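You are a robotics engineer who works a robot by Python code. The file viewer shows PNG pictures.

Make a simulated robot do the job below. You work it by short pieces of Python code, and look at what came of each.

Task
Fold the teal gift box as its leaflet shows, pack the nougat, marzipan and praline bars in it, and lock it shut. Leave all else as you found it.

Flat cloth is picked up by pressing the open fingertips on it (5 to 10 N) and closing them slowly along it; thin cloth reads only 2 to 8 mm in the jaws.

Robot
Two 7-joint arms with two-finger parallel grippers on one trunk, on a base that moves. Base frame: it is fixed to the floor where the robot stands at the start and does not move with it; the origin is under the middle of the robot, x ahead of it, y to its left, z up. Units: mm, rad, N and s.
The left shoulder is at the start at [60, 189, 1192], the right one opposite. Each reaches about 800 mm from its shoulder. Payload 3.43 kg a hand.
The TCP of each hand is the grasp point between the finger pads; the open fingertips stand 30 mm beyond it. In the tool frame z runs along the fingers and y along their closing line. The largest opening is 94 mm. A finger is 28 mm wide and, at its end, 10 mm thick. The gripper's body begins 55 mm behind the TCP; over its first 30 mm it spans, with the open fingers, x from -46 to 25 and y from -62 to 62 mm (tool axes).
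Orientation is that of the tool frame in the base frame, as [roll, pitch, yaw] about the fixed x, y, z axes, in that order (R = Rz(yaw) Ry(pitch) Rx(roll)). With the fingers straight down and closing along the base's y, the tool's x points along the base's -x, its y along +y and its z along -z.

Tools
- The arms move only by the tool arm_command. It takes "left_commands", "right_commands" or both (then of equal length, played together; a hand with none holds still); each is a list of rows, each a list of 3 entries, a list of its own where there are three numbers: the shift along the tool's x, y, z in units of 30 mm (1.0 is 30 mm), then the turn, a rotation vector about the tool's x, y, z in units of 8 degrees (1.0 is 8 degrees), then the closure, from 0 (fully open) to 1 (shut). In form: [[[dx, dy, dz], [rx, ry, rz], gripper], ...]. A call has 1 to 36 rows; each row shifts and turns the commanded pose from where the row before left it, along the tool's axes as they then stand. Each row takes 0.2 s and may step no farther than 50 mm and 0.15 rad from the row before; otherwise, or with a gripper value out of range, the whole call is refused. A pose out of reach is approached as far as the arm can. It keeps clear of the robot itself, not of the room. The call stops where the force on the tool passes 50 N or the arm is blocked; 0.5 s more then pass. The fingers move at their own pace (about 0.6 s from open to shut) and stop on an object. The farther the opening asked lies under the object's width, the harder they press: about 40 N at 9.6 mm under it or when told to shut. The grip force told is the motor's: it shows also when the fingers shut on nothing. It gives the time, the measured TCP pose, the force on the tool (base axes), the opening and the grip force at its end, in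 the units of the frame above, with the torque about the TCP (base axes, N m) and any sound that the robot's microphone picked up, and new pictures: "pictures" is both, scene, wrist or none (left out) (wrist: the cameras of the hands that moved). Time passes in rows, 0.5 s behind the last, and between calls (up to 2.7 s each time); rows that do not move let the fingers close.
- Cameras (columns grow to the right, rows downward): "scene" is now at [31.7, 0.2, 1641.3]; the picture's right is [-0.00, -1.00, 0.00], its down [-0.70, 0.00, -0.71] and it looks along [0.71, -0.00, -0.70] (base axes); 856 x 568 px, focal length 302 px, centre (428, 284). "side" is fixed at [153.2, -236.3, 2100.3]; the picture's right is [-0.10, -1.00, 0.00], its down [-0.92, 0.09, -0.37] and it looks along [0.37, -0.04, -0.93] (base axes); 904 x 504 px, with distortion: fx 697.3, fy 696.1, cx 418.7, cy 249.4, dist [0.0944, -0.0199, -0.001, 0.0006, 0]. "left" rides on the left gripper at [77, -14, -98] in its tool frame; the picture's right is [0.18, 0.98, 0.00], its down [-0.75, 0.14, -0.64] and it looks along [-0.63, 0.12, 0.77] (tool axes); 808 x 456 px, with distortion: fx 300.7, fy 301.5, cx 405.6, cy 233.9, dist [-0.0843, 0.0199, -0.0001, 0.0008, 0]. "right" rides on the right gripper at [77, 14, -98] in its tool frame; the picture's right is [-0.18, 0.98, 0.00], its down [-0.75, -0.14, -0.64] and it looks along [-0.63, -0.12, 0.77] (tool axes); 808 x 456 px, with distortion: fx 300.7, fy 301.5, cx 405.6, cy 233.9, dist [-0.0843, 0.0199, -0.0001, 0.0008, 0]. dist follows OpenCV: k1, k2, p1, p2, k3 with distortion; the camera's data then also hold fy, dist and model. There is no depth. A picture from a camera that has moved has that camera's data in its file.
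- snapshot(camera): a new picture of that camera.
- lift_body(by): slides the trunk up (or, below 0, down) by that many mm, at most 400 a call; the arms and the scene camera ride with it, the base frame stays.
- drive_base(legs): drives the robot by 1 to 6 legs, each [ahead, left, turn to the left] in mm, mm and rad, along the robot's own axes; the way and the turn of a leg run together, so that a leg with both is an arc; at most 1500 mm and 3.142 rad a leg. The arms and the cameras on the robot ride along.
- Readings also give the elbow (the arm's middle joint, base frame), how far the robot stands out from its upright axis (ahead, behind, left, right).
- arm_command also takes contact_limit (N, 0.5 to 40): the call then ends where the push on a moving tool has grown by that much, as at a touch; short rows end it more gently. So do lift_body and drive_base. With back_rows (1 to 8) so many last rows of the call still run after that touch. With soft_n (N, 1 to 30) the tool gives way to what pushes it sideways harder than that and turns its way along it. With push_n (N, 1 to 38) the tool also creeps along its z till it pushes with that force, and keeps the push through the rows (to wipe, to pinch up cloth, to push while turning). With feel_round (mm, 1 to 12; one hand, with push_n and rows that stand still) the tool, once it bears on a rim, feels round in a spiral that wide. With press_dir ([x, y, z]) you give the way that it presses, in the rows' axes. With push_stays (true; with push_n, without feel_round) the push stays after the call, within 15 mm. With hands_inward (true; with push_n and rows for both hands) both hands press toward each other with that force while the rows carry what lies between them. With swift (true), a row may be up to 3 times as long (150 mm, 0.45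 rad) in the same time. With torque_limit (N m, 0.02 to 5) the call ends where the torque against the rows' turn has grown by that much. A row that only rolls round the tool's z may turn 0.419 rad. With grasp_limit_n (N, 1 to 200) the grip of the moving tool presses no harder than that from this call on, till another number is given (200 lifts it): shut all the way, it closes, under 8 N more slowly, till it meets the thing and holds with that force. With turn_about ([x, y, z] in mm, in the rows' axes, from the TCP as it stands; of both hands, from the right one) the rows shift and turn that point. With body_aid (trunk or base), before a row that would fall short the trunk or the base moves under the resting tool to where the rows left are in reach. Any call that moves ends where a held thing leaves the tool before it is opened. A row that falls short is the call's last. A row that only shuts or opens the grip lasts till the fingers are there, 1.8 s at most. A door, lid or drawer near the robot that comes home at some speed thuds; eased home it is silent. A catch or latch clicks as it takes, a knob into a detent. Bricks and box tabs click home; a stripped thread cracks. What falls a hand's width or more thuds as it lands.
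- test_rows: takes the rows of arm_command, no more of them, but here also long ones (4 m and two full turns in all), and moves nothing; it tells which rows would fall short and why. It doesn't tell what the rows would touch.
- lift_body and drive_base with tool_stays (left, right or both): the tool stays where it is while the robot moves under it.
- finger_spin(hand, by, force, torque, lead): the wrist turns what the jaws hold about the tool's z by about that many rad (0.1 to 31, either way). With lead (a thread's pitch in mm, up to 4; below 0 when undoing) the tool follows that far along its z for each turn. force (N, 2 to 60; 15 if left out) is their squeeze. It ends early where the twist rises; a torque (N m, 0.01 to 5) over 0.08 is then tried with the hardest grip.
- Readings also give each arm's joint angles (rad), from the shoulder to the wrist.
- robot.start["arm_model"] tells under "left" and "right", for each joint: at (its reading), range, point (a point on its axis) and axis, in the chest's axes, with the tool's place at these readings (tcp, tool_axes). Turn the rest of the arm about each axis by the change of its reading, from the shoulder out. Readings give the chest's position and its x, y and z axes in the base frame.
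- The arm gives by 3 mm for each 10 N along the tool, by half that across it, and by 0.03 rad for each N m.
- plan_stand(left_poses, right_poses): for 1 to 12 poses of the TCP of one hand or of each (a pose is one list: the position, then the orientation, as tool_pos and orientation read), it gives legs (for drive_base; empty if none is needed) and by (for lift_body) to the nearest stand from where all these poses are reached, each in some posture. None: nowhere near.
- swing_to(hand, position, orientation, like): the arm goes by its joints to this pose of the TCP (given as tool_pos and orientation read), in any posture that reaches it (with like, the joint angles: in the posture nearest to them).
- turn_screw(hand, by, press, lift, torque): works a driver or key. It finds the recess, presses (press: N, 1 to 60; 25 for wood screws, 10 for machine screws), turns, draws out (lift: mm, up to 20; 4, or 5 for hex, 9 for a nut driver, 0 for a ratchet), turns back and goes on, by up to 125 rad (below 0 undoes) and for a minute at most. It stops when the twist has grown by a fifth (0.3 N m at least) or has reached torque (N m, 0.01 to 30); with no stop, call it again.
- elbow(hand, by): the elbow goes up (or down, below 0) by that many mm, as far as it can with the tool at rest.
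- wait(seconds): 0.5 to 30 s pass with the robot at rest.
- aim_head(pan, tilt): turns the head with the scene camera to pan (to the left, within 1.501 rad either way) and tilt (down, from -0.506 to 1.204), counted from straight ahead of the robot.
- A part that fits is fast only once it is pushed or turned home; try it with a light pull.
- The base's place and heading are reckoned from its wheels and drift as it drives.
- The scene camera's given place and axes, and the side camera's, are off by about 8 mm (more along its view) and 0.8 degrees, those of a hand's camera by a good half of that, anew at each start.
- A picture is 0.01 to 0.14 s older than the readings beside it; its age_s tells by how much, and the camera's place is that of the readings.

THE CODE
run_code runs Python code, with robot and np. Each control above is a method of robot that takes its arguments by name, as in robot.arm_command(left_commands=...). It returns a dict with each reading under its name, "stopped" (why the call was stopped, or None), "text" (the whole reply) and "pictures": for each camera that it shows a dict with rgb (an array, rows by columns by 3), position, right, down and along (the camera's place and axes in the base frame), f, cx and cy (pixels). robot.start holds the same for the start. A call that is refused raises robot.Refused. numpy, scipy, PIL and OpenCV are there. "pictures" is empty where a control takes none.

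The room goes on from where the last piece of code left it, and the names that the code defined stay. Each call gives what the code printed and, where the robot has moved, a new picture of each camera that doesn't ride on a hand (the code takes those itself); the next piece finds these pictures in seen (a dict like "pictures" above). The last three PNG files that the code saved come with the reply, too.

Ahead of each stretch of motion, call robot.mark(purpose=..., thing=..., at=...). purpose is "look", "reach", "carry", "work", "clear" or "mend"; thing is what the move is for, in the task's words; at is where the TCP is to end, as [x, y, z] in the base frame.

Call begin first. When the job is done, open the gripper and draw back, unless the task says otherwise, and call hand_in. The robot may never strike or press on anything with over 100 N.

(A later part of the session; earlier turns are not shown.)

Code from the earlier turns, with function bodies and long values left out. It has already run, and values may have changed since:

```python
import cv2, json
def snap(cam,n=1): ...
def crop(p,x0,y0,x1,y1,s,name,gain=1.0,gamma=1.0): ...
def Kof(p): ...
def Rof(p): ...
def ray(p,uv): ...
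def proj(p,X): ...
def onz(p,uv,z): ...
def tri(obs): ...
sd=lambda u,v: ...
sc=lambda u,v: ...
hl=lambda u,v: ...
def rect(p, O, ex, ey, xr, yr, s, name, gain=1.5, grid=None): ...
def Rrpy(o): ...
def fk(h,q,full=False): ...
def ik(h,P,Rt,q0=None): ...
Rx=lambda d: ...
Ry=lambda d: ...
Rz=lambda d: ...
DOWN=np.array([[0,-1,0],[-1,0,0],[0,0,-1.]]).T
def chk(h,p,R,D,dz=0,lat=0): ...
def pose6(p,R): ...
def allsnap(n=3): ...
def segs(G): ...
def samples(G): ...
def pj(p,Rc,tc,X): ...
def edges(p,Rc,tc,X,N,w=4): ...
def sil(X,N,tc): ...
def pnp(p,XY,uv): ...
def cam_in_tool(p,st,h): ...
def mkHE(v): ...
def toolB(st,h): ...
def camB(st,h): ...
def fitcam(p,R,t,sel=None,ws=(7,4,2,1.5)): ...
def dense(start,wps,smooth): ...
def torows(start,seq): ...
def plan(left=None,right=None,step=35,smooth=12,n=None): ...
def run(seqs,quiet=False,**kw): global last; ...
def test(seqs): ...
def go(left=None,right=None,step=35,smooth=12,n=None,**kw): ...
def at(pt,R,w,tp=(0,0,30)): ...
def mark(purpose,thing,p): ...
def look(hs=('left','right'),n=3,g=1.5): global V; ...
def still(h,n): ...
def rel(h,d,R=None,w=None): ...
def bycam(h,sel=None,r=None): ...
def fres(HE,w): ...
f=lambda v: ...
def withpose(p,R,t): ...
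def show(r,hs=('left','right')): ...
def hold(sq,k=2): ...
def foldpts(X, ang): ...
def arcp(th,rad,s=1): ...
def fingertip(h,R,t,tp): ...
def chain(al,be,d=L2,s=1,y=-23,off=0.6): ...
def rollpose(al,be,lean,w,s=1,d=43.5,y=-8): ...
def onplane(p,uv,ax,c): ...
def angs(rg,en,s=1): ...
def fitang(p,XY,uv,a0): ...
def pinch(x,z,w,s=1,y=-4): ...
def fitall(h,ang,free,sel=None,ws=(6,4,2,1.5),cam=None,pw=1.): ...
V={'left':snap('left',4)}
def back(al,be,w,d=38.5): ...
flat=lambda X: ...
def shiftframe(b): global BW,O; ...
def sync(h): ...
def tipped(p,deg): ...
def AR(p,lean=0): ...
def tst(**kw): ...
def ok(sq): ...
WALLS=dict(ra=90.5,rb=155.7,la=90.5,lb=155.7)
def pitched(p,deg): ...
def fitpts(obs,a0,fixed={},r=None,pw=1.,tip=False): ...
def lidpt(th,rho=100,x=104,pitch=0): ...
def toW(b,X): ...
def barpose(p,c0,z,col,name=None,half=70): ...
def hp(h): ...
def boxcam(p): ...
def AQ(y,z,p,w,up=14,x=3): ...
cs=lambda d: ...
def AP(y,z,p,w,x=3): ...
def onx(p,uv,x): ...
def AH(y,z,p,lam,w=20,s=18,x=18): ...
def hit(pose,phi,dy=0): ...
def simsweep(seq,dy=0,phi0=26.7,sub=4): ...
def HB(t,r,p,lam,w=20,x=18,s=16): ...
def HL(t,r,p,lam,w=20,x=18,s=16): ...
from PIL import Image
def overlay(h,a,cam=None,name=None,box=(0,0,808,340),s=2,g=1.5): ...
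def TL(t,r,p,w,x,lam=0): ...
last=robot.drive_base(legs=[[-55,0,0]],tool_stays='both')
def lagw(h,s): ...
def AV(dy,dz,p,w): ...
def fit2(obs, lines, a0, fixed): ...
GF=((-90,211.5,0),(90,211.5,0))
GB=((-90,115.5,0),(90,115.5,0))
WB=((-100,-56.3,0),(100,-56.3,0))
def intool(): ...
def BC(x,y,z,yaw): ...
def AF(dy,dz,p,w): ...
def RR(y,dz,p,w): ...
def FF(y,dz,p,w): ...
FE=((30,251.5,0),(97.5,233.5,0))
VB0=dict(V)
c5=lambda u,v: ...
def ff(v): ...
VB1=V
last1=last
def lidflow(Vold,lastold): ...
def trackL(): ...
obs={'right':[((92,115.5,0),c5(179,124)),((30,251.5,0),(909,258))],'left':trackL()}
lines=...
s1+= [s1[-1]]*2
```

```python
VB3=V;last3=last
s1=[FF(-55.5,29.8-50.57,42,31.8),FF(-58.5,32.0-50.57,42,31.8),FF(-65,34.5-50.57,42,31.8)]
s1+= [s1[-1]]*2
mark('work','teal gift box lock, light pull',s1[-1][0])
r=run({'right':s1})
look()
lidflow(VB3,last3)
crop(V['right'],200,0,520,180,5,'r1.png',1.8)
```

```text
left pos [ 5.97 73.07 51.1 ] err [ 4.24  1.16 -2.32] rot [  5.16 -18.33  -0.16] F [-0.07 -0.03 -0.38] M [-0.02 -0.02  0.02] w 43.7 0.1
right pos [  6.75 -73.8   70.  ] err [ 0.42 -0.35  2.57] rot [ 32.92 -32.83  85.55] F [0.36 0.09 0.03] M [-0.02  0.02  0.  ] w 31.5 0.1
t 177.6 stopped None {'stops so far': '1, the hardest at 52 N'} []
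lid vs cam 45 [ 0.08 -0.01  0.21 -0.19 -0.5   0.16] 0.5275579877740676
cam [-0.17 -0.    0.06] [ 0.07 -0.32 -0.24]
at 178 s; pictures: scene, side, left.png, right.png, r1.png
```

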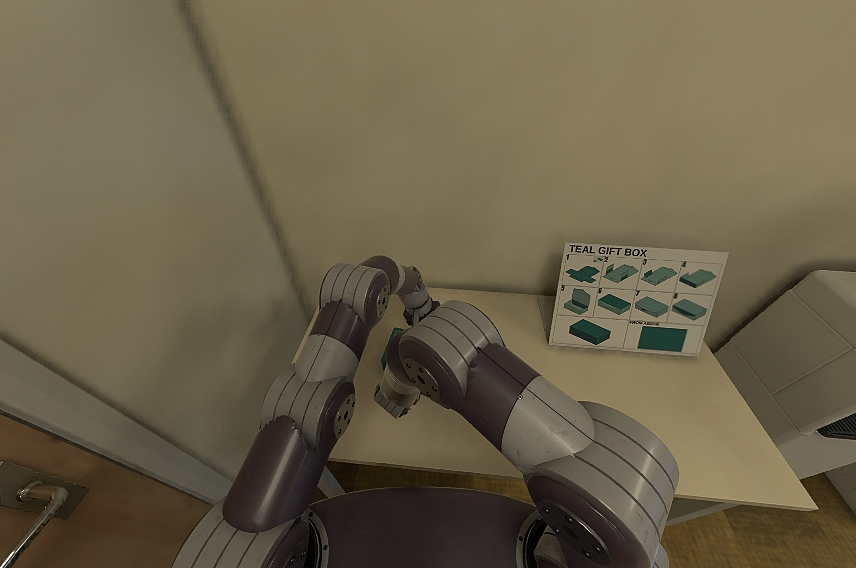

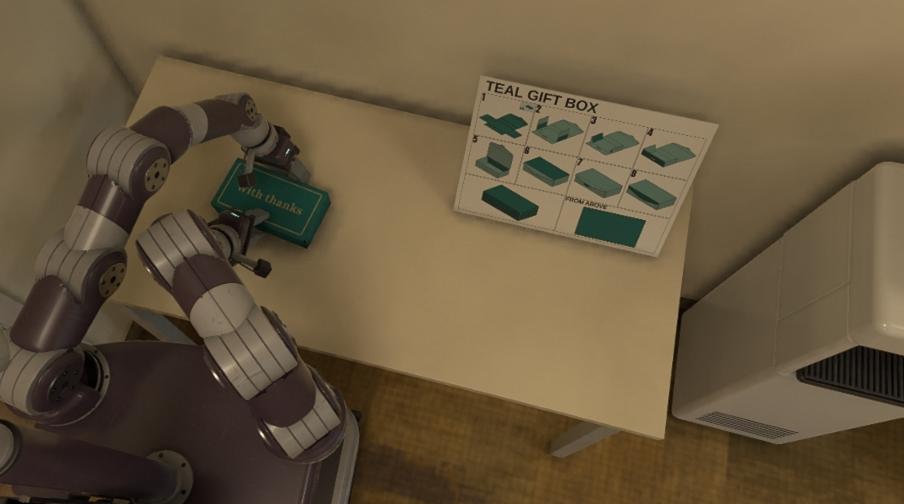

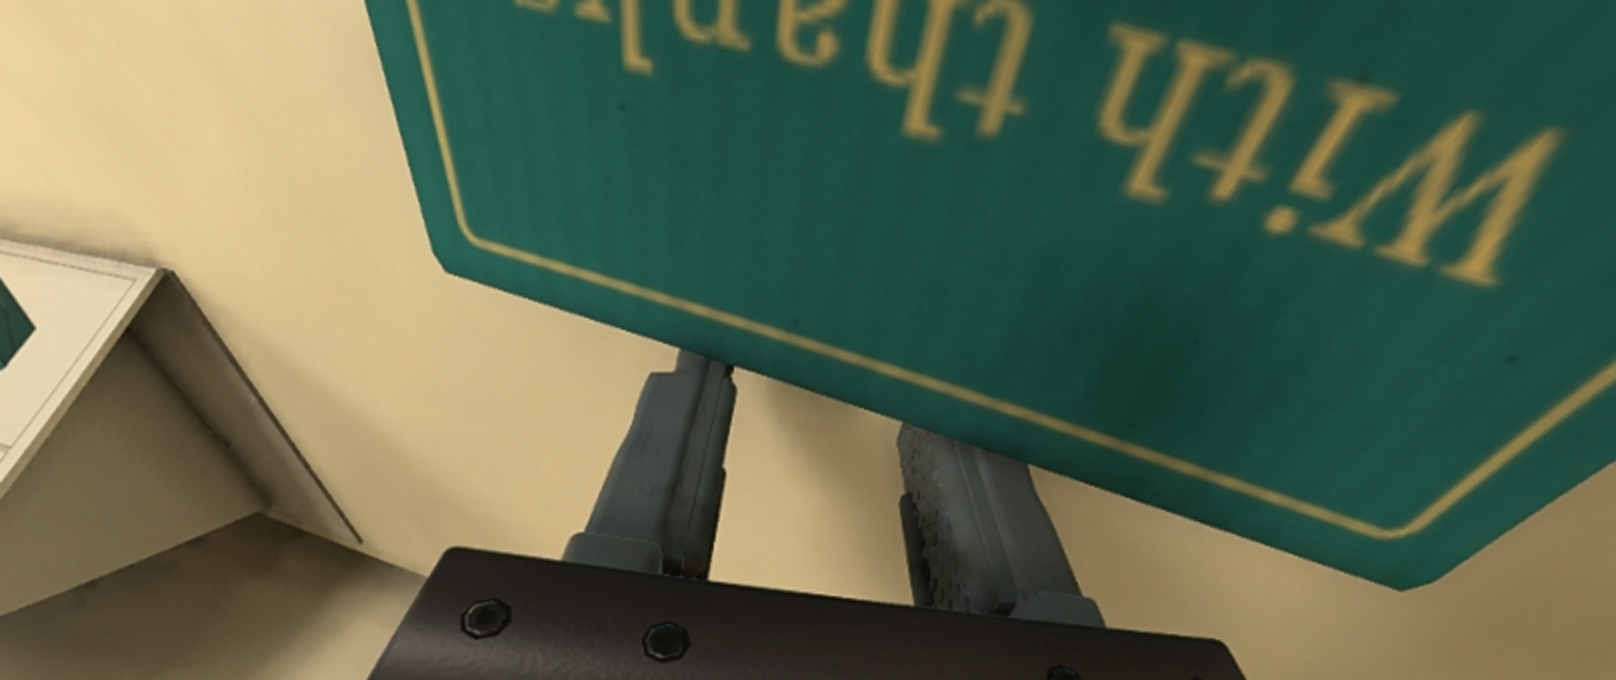

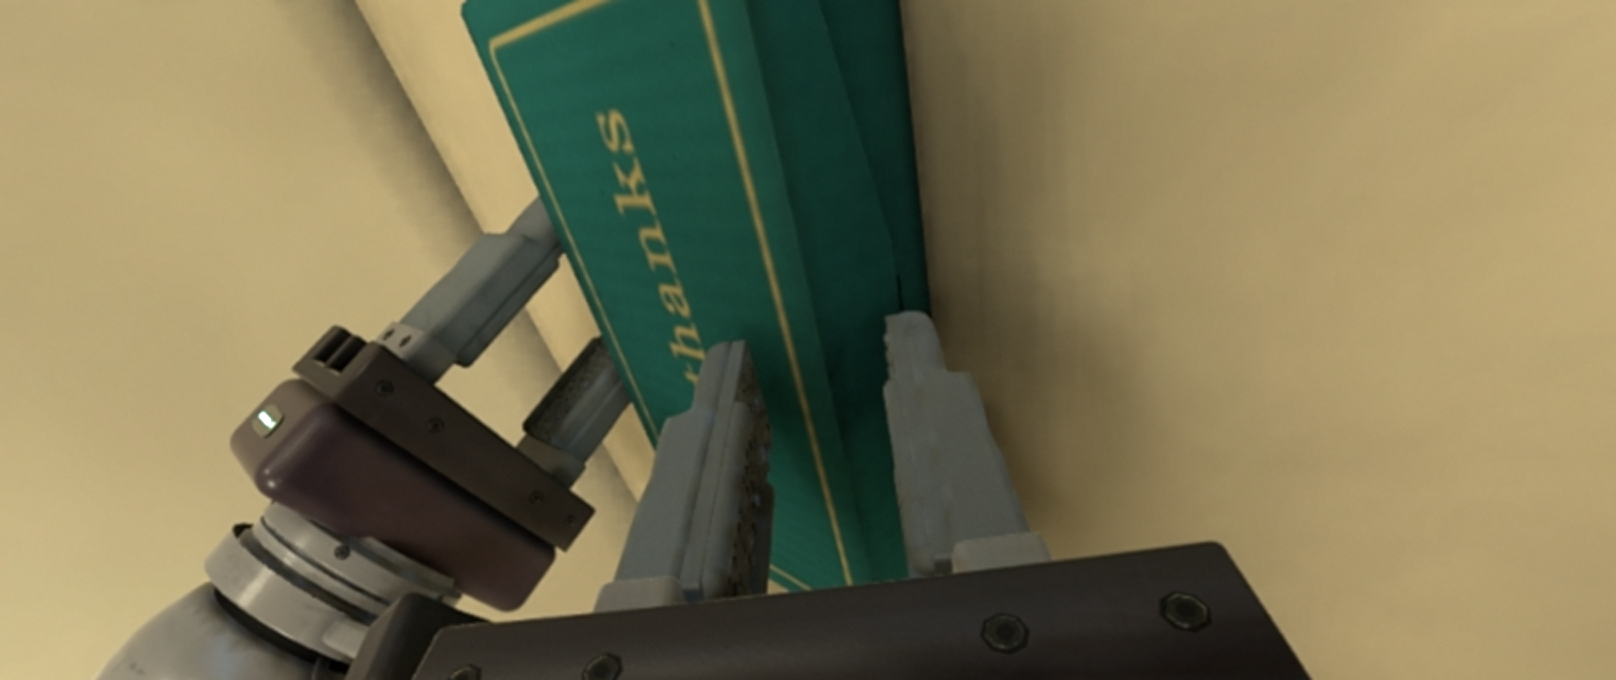

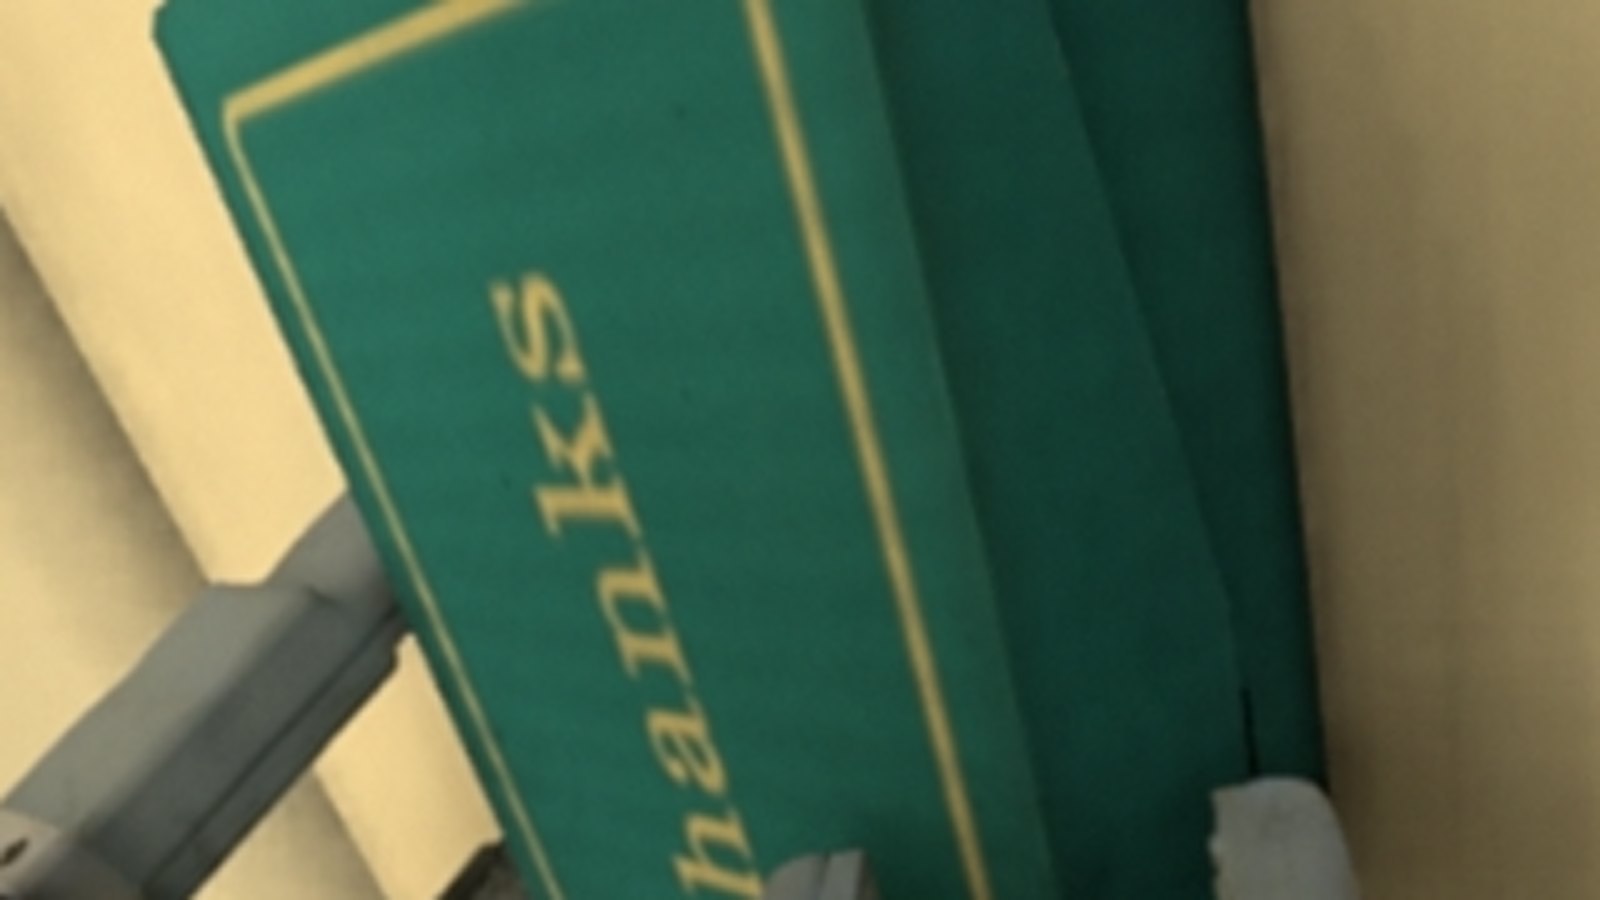

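```python
wl=[rel('left',(-4,6,25),w=46),rel('left',(-12,6,65),w=70),rel('left',(-50,-10,150),w=94)]
wr=[rel('right',(2,-18,20),w=36),rel('right',(25,-45,55),w=65),rel('right',(110,-70,130),R=AR(30),w=94)]
sq=plan(left=wl,right=wr,step=30)
good=ok(sq);print(good)
if good:
    mark('clear','teal gift box',sq['right'][-1][0])
    r=run(sq)
    V={h:snap(h,3) for h in ('left','right')}
    for h in V: crop(V[h],0,0,808,456,2,h+'.png',1.5)
    sd=snap('side',4);crop(sd,170,120,400,290,6,'side_z.png',1.5)
```

```text
TEST: left hand would fall short: row 6, 7 (row 6: joint 6 at its end (1 is at the shoulder); short by 6.0 mm and 0.0 rad; another posture of the arm reaches the last pose; with body_aid the robot looks for a place from which the rows are in reach)
False
at 178 s; pictures: scene, side
```

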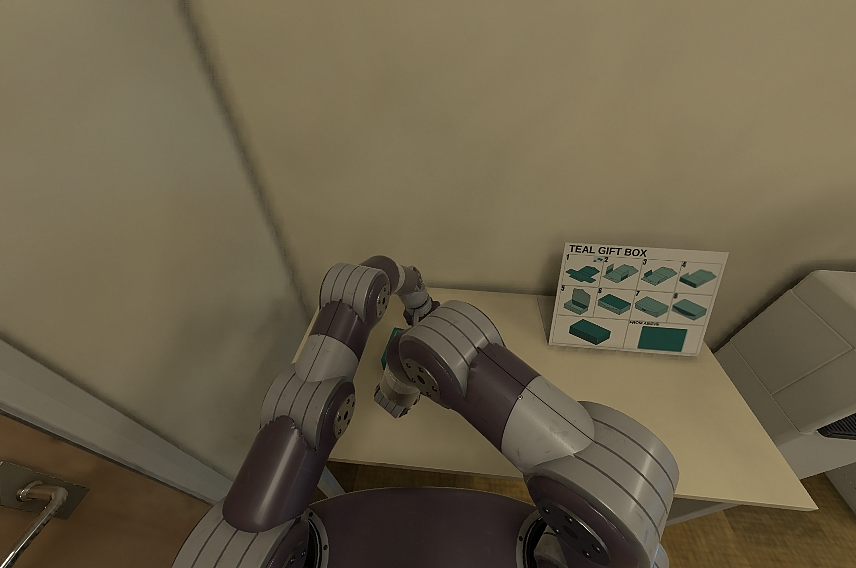

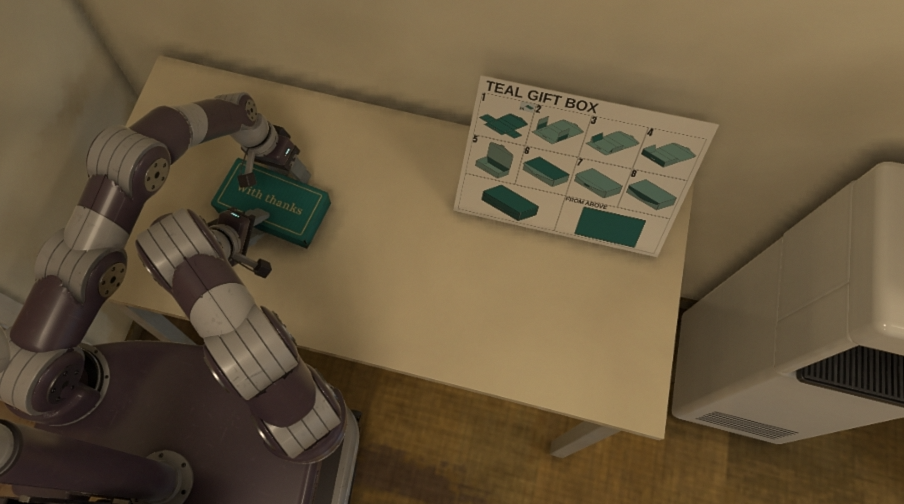

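```python
wl=[rel('left',(-4,6,25),w=46),rel('left',(-12,6,65),R=Rx(8)@Ry(-20)@DOWN,w=70),rel('left',(-50,-10,150),R=Rx(18)@Ry(-26)@DOWN,w=94)]
sq=plan(left=wl,right=wr,step=30)
good=ok(sq);print(good)
if good:
    mark('clear','teal gift box',sq['right'][-1][0])
    r=run(sq)
    V={h:snap(h,3) for h in ('left','right')}
    for h in V: crop(V[h],0,0,808,456,2,h+'.png',1.5)
    sd=snap('side',4);crop(sd,170,120,400,290,6,'side_z.png',1.5)
```

```text
True
left pos [-43.22  61.2  199.3 ] err [ 5.05 -0.71 -4.12] rot [ 17.69 -26.09  -4.33] F [0.62 0.12 0.1 ] M [0.02 0.02 0.01] w 94.3 0.2
right pos [ 117.26 -145.05  196.2 ] err [ 0.94 -1.61 -1.23] rot [ 23.62 -23.7   87.98] F [0.41 0.69 0.3 ] M [-0.05 -0.03  0.03] w 93.6 0.1
t 180.3 stopped None {'stops so far': '1, the hardest at 52 N'} []
at 180 s; pictures: scene, side, left.png, right.png, side_z.png
```

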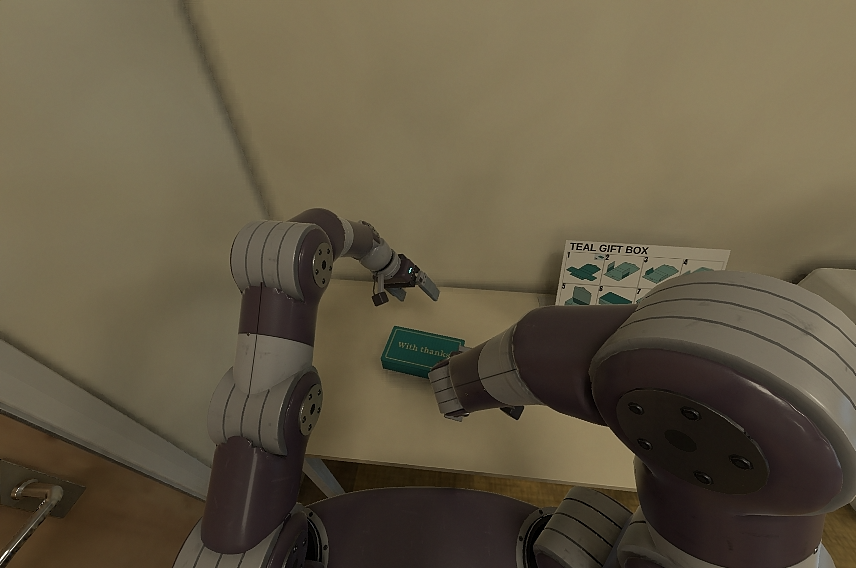

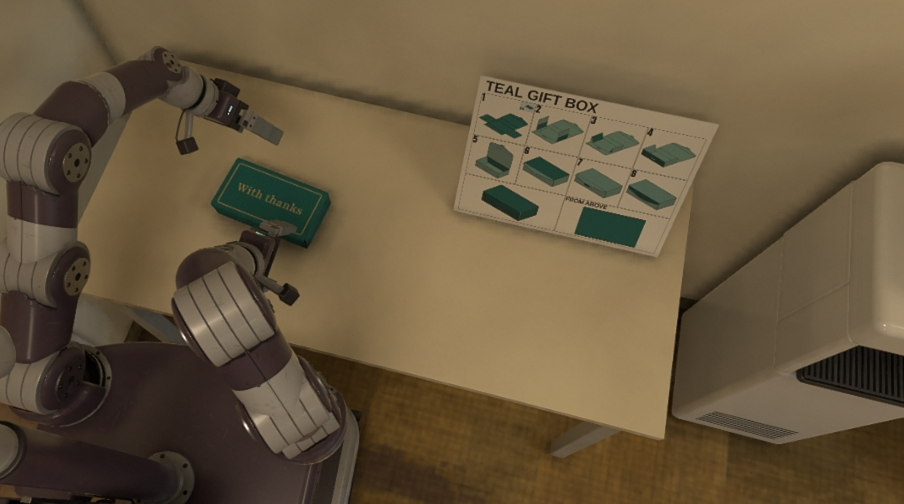

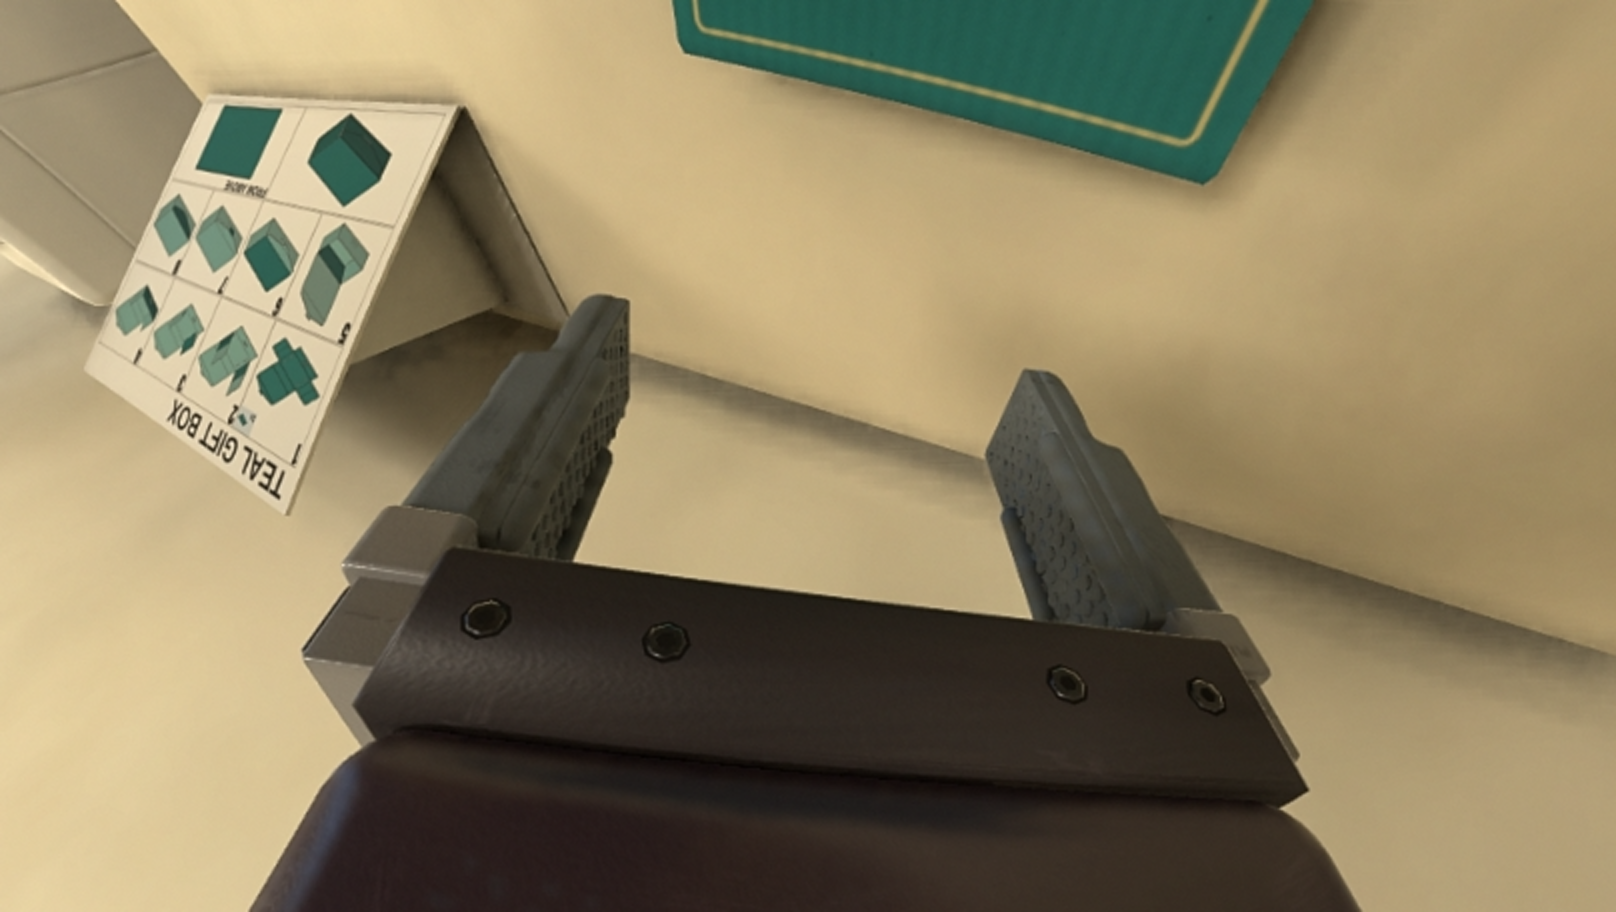

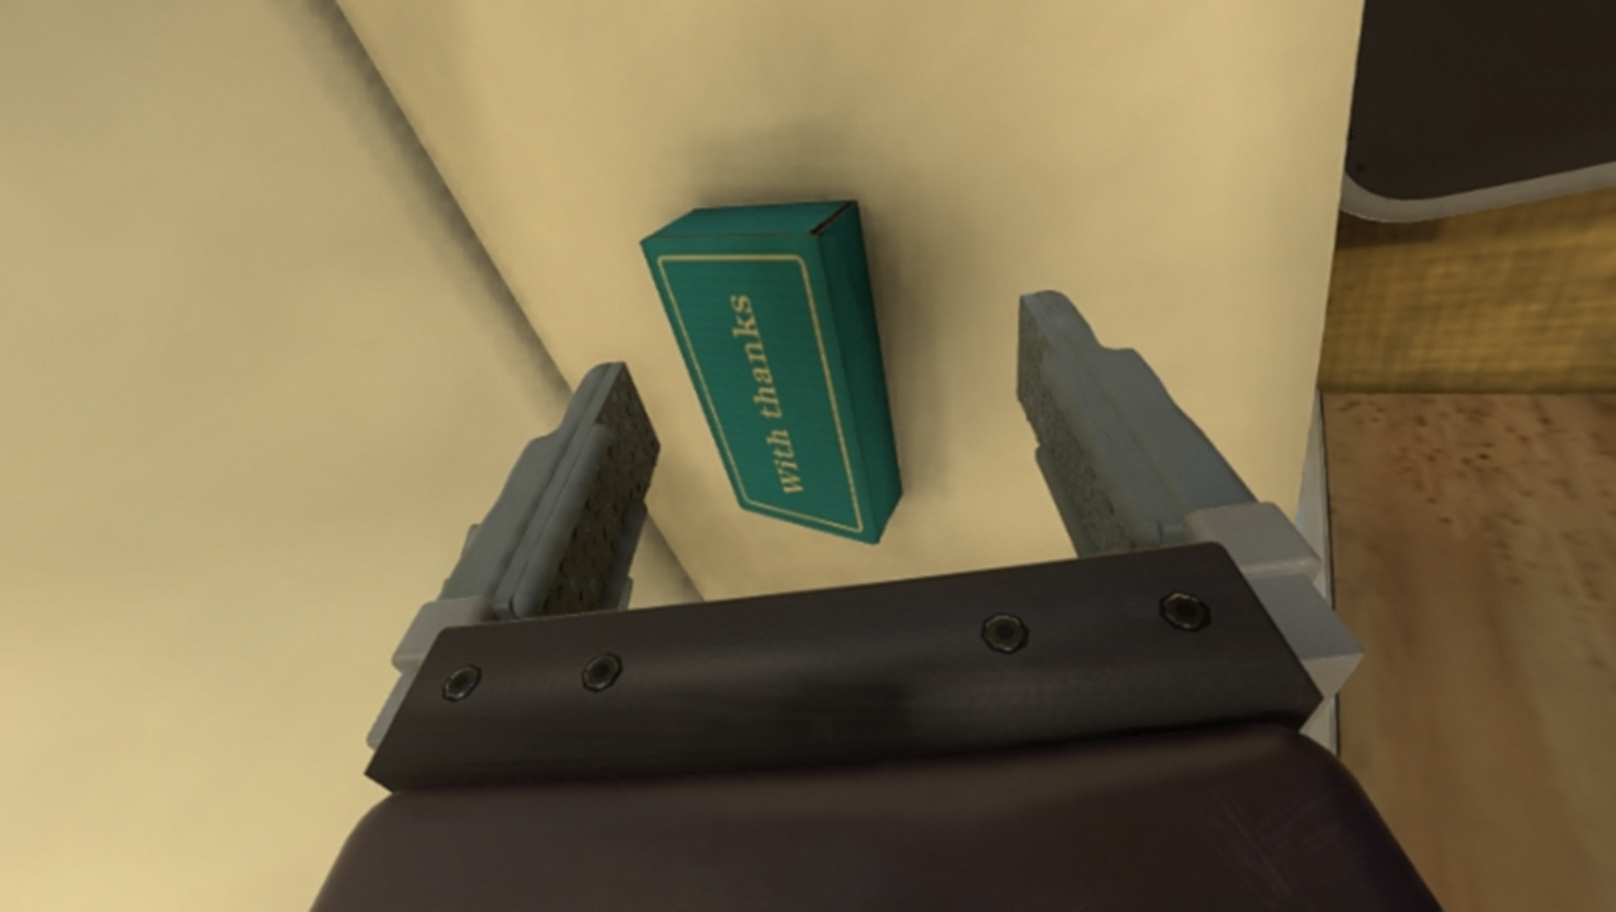

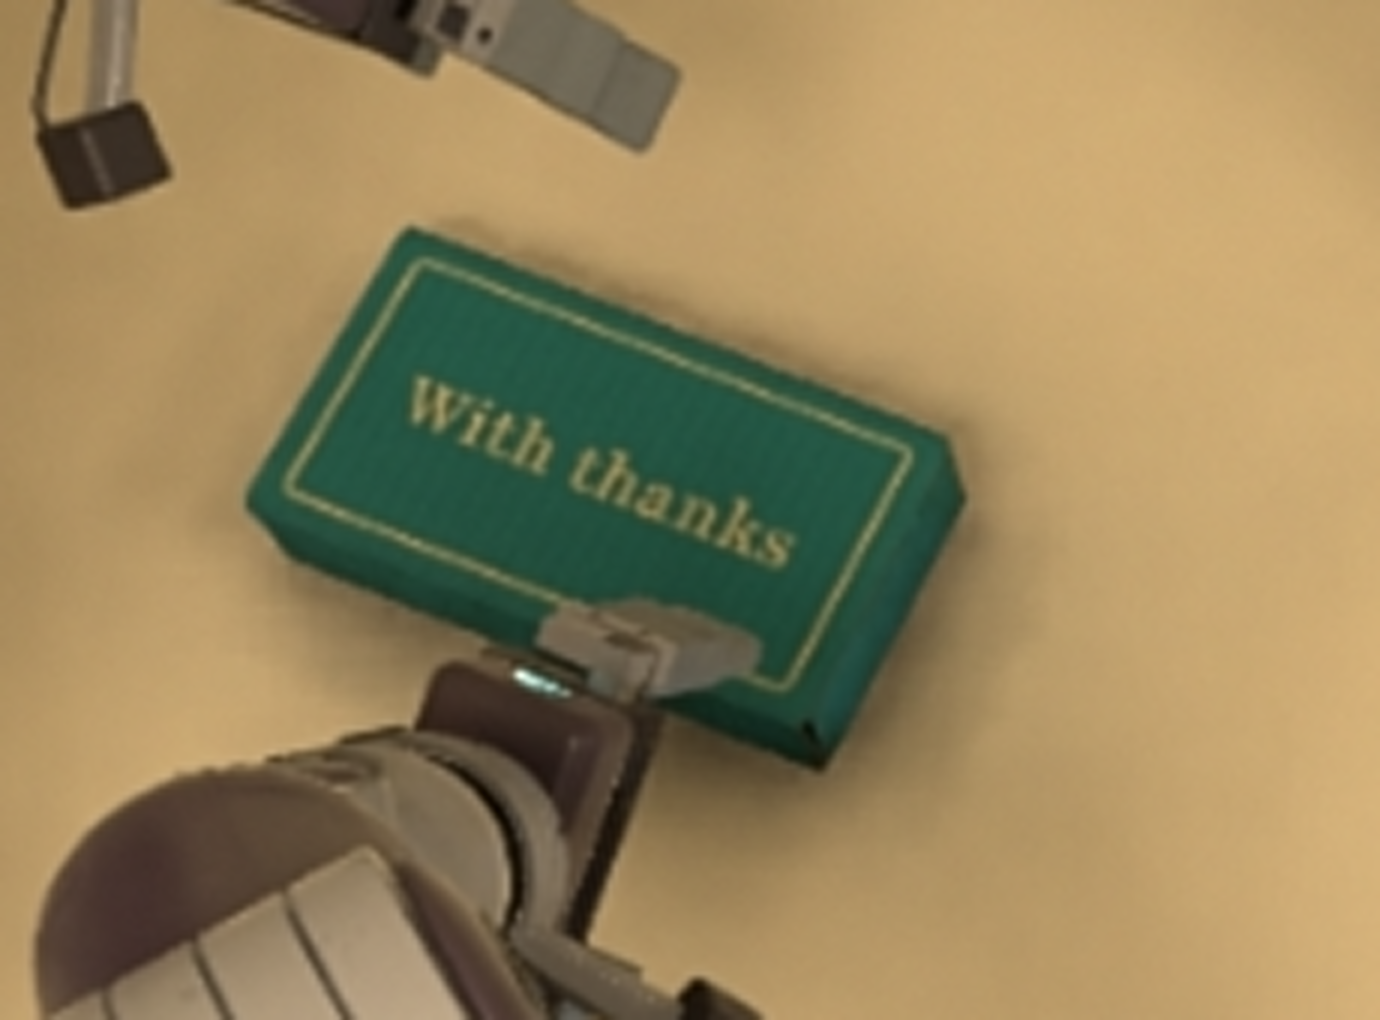

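```python
V={h:snap(h,5) for h in ('left','right')}
crop(V['right'],300,85,480,285,6,'r1.png',2.2,0.8)
sc=snap('scene',5);crop(sc,370,315,480,390,10,'sc_z.png',2.2,0.8)
a0=robot.start['pictures']['side']['rgb'];a1=snap('side',2)['rgb']
Image.fromarray(np.vstack([a0,a1])).save('cmp.png')
```

```text
at 180 s; pictures: r1.png, sc_z.png, cmp.png
```

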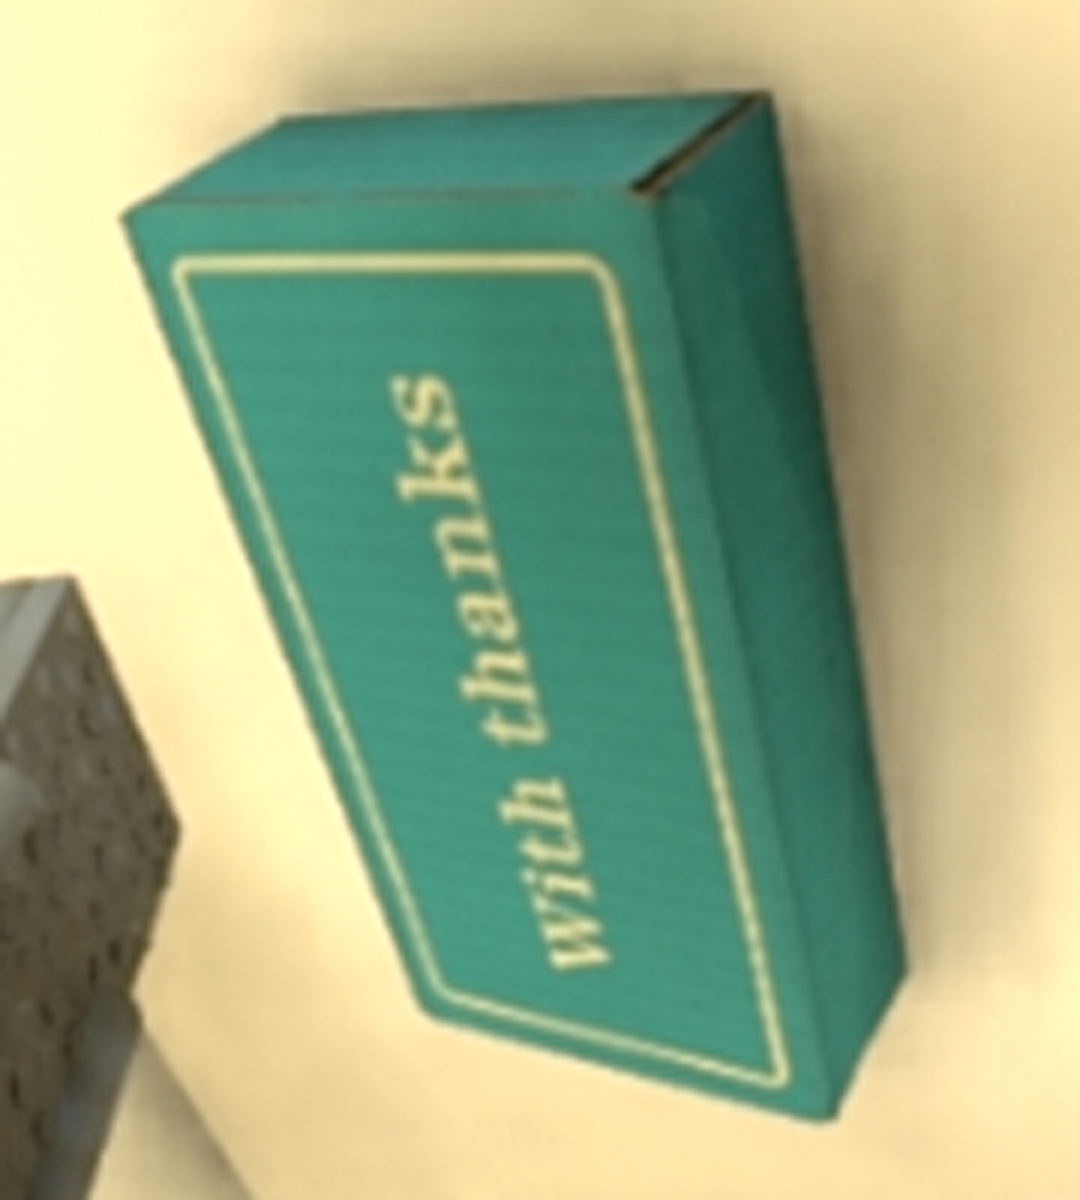

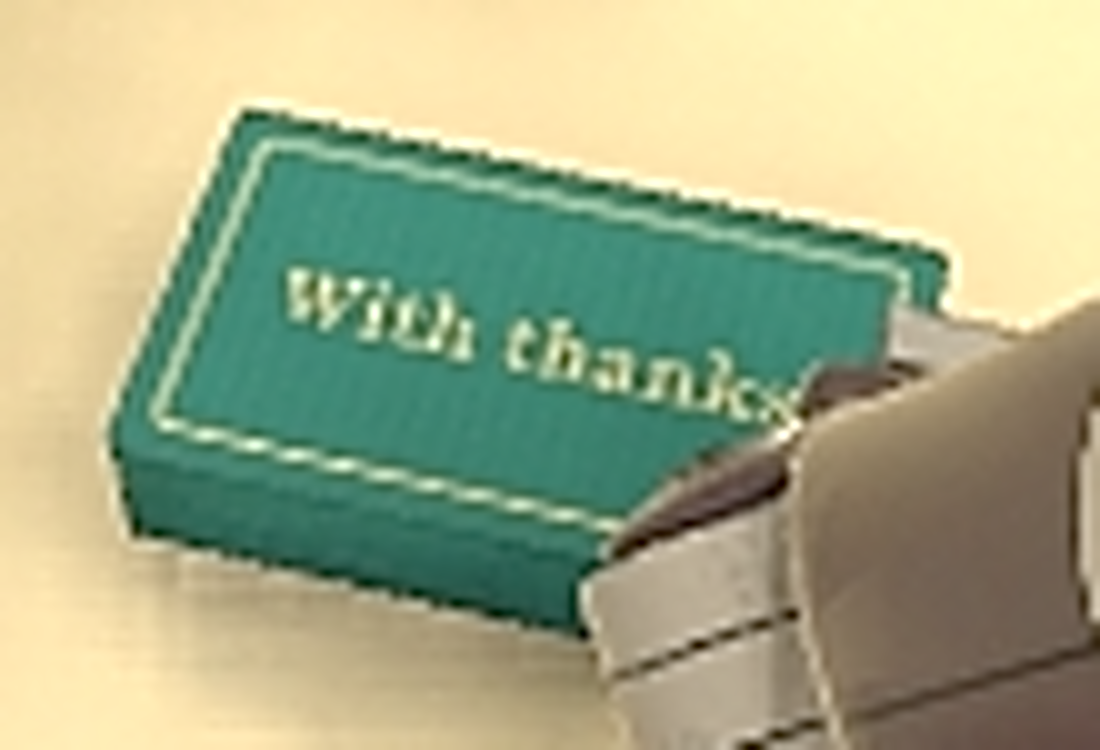

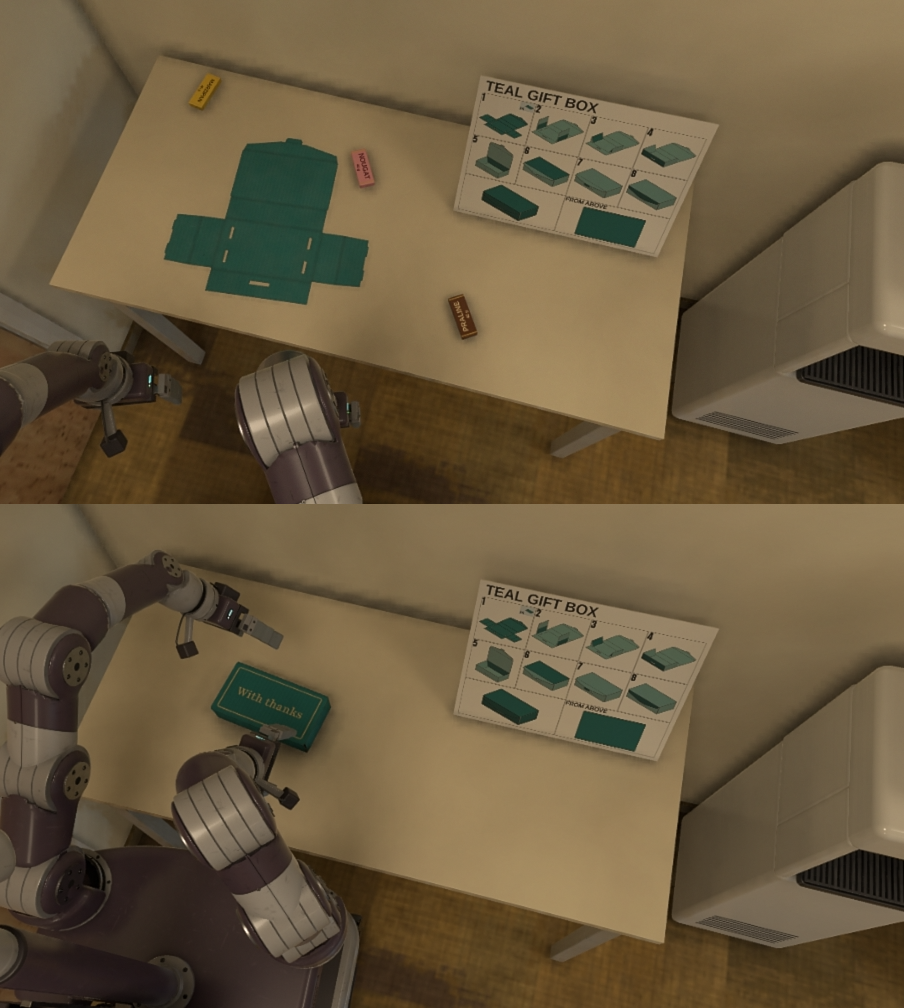

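Request:
hand_in()

```text
Handed in.
```

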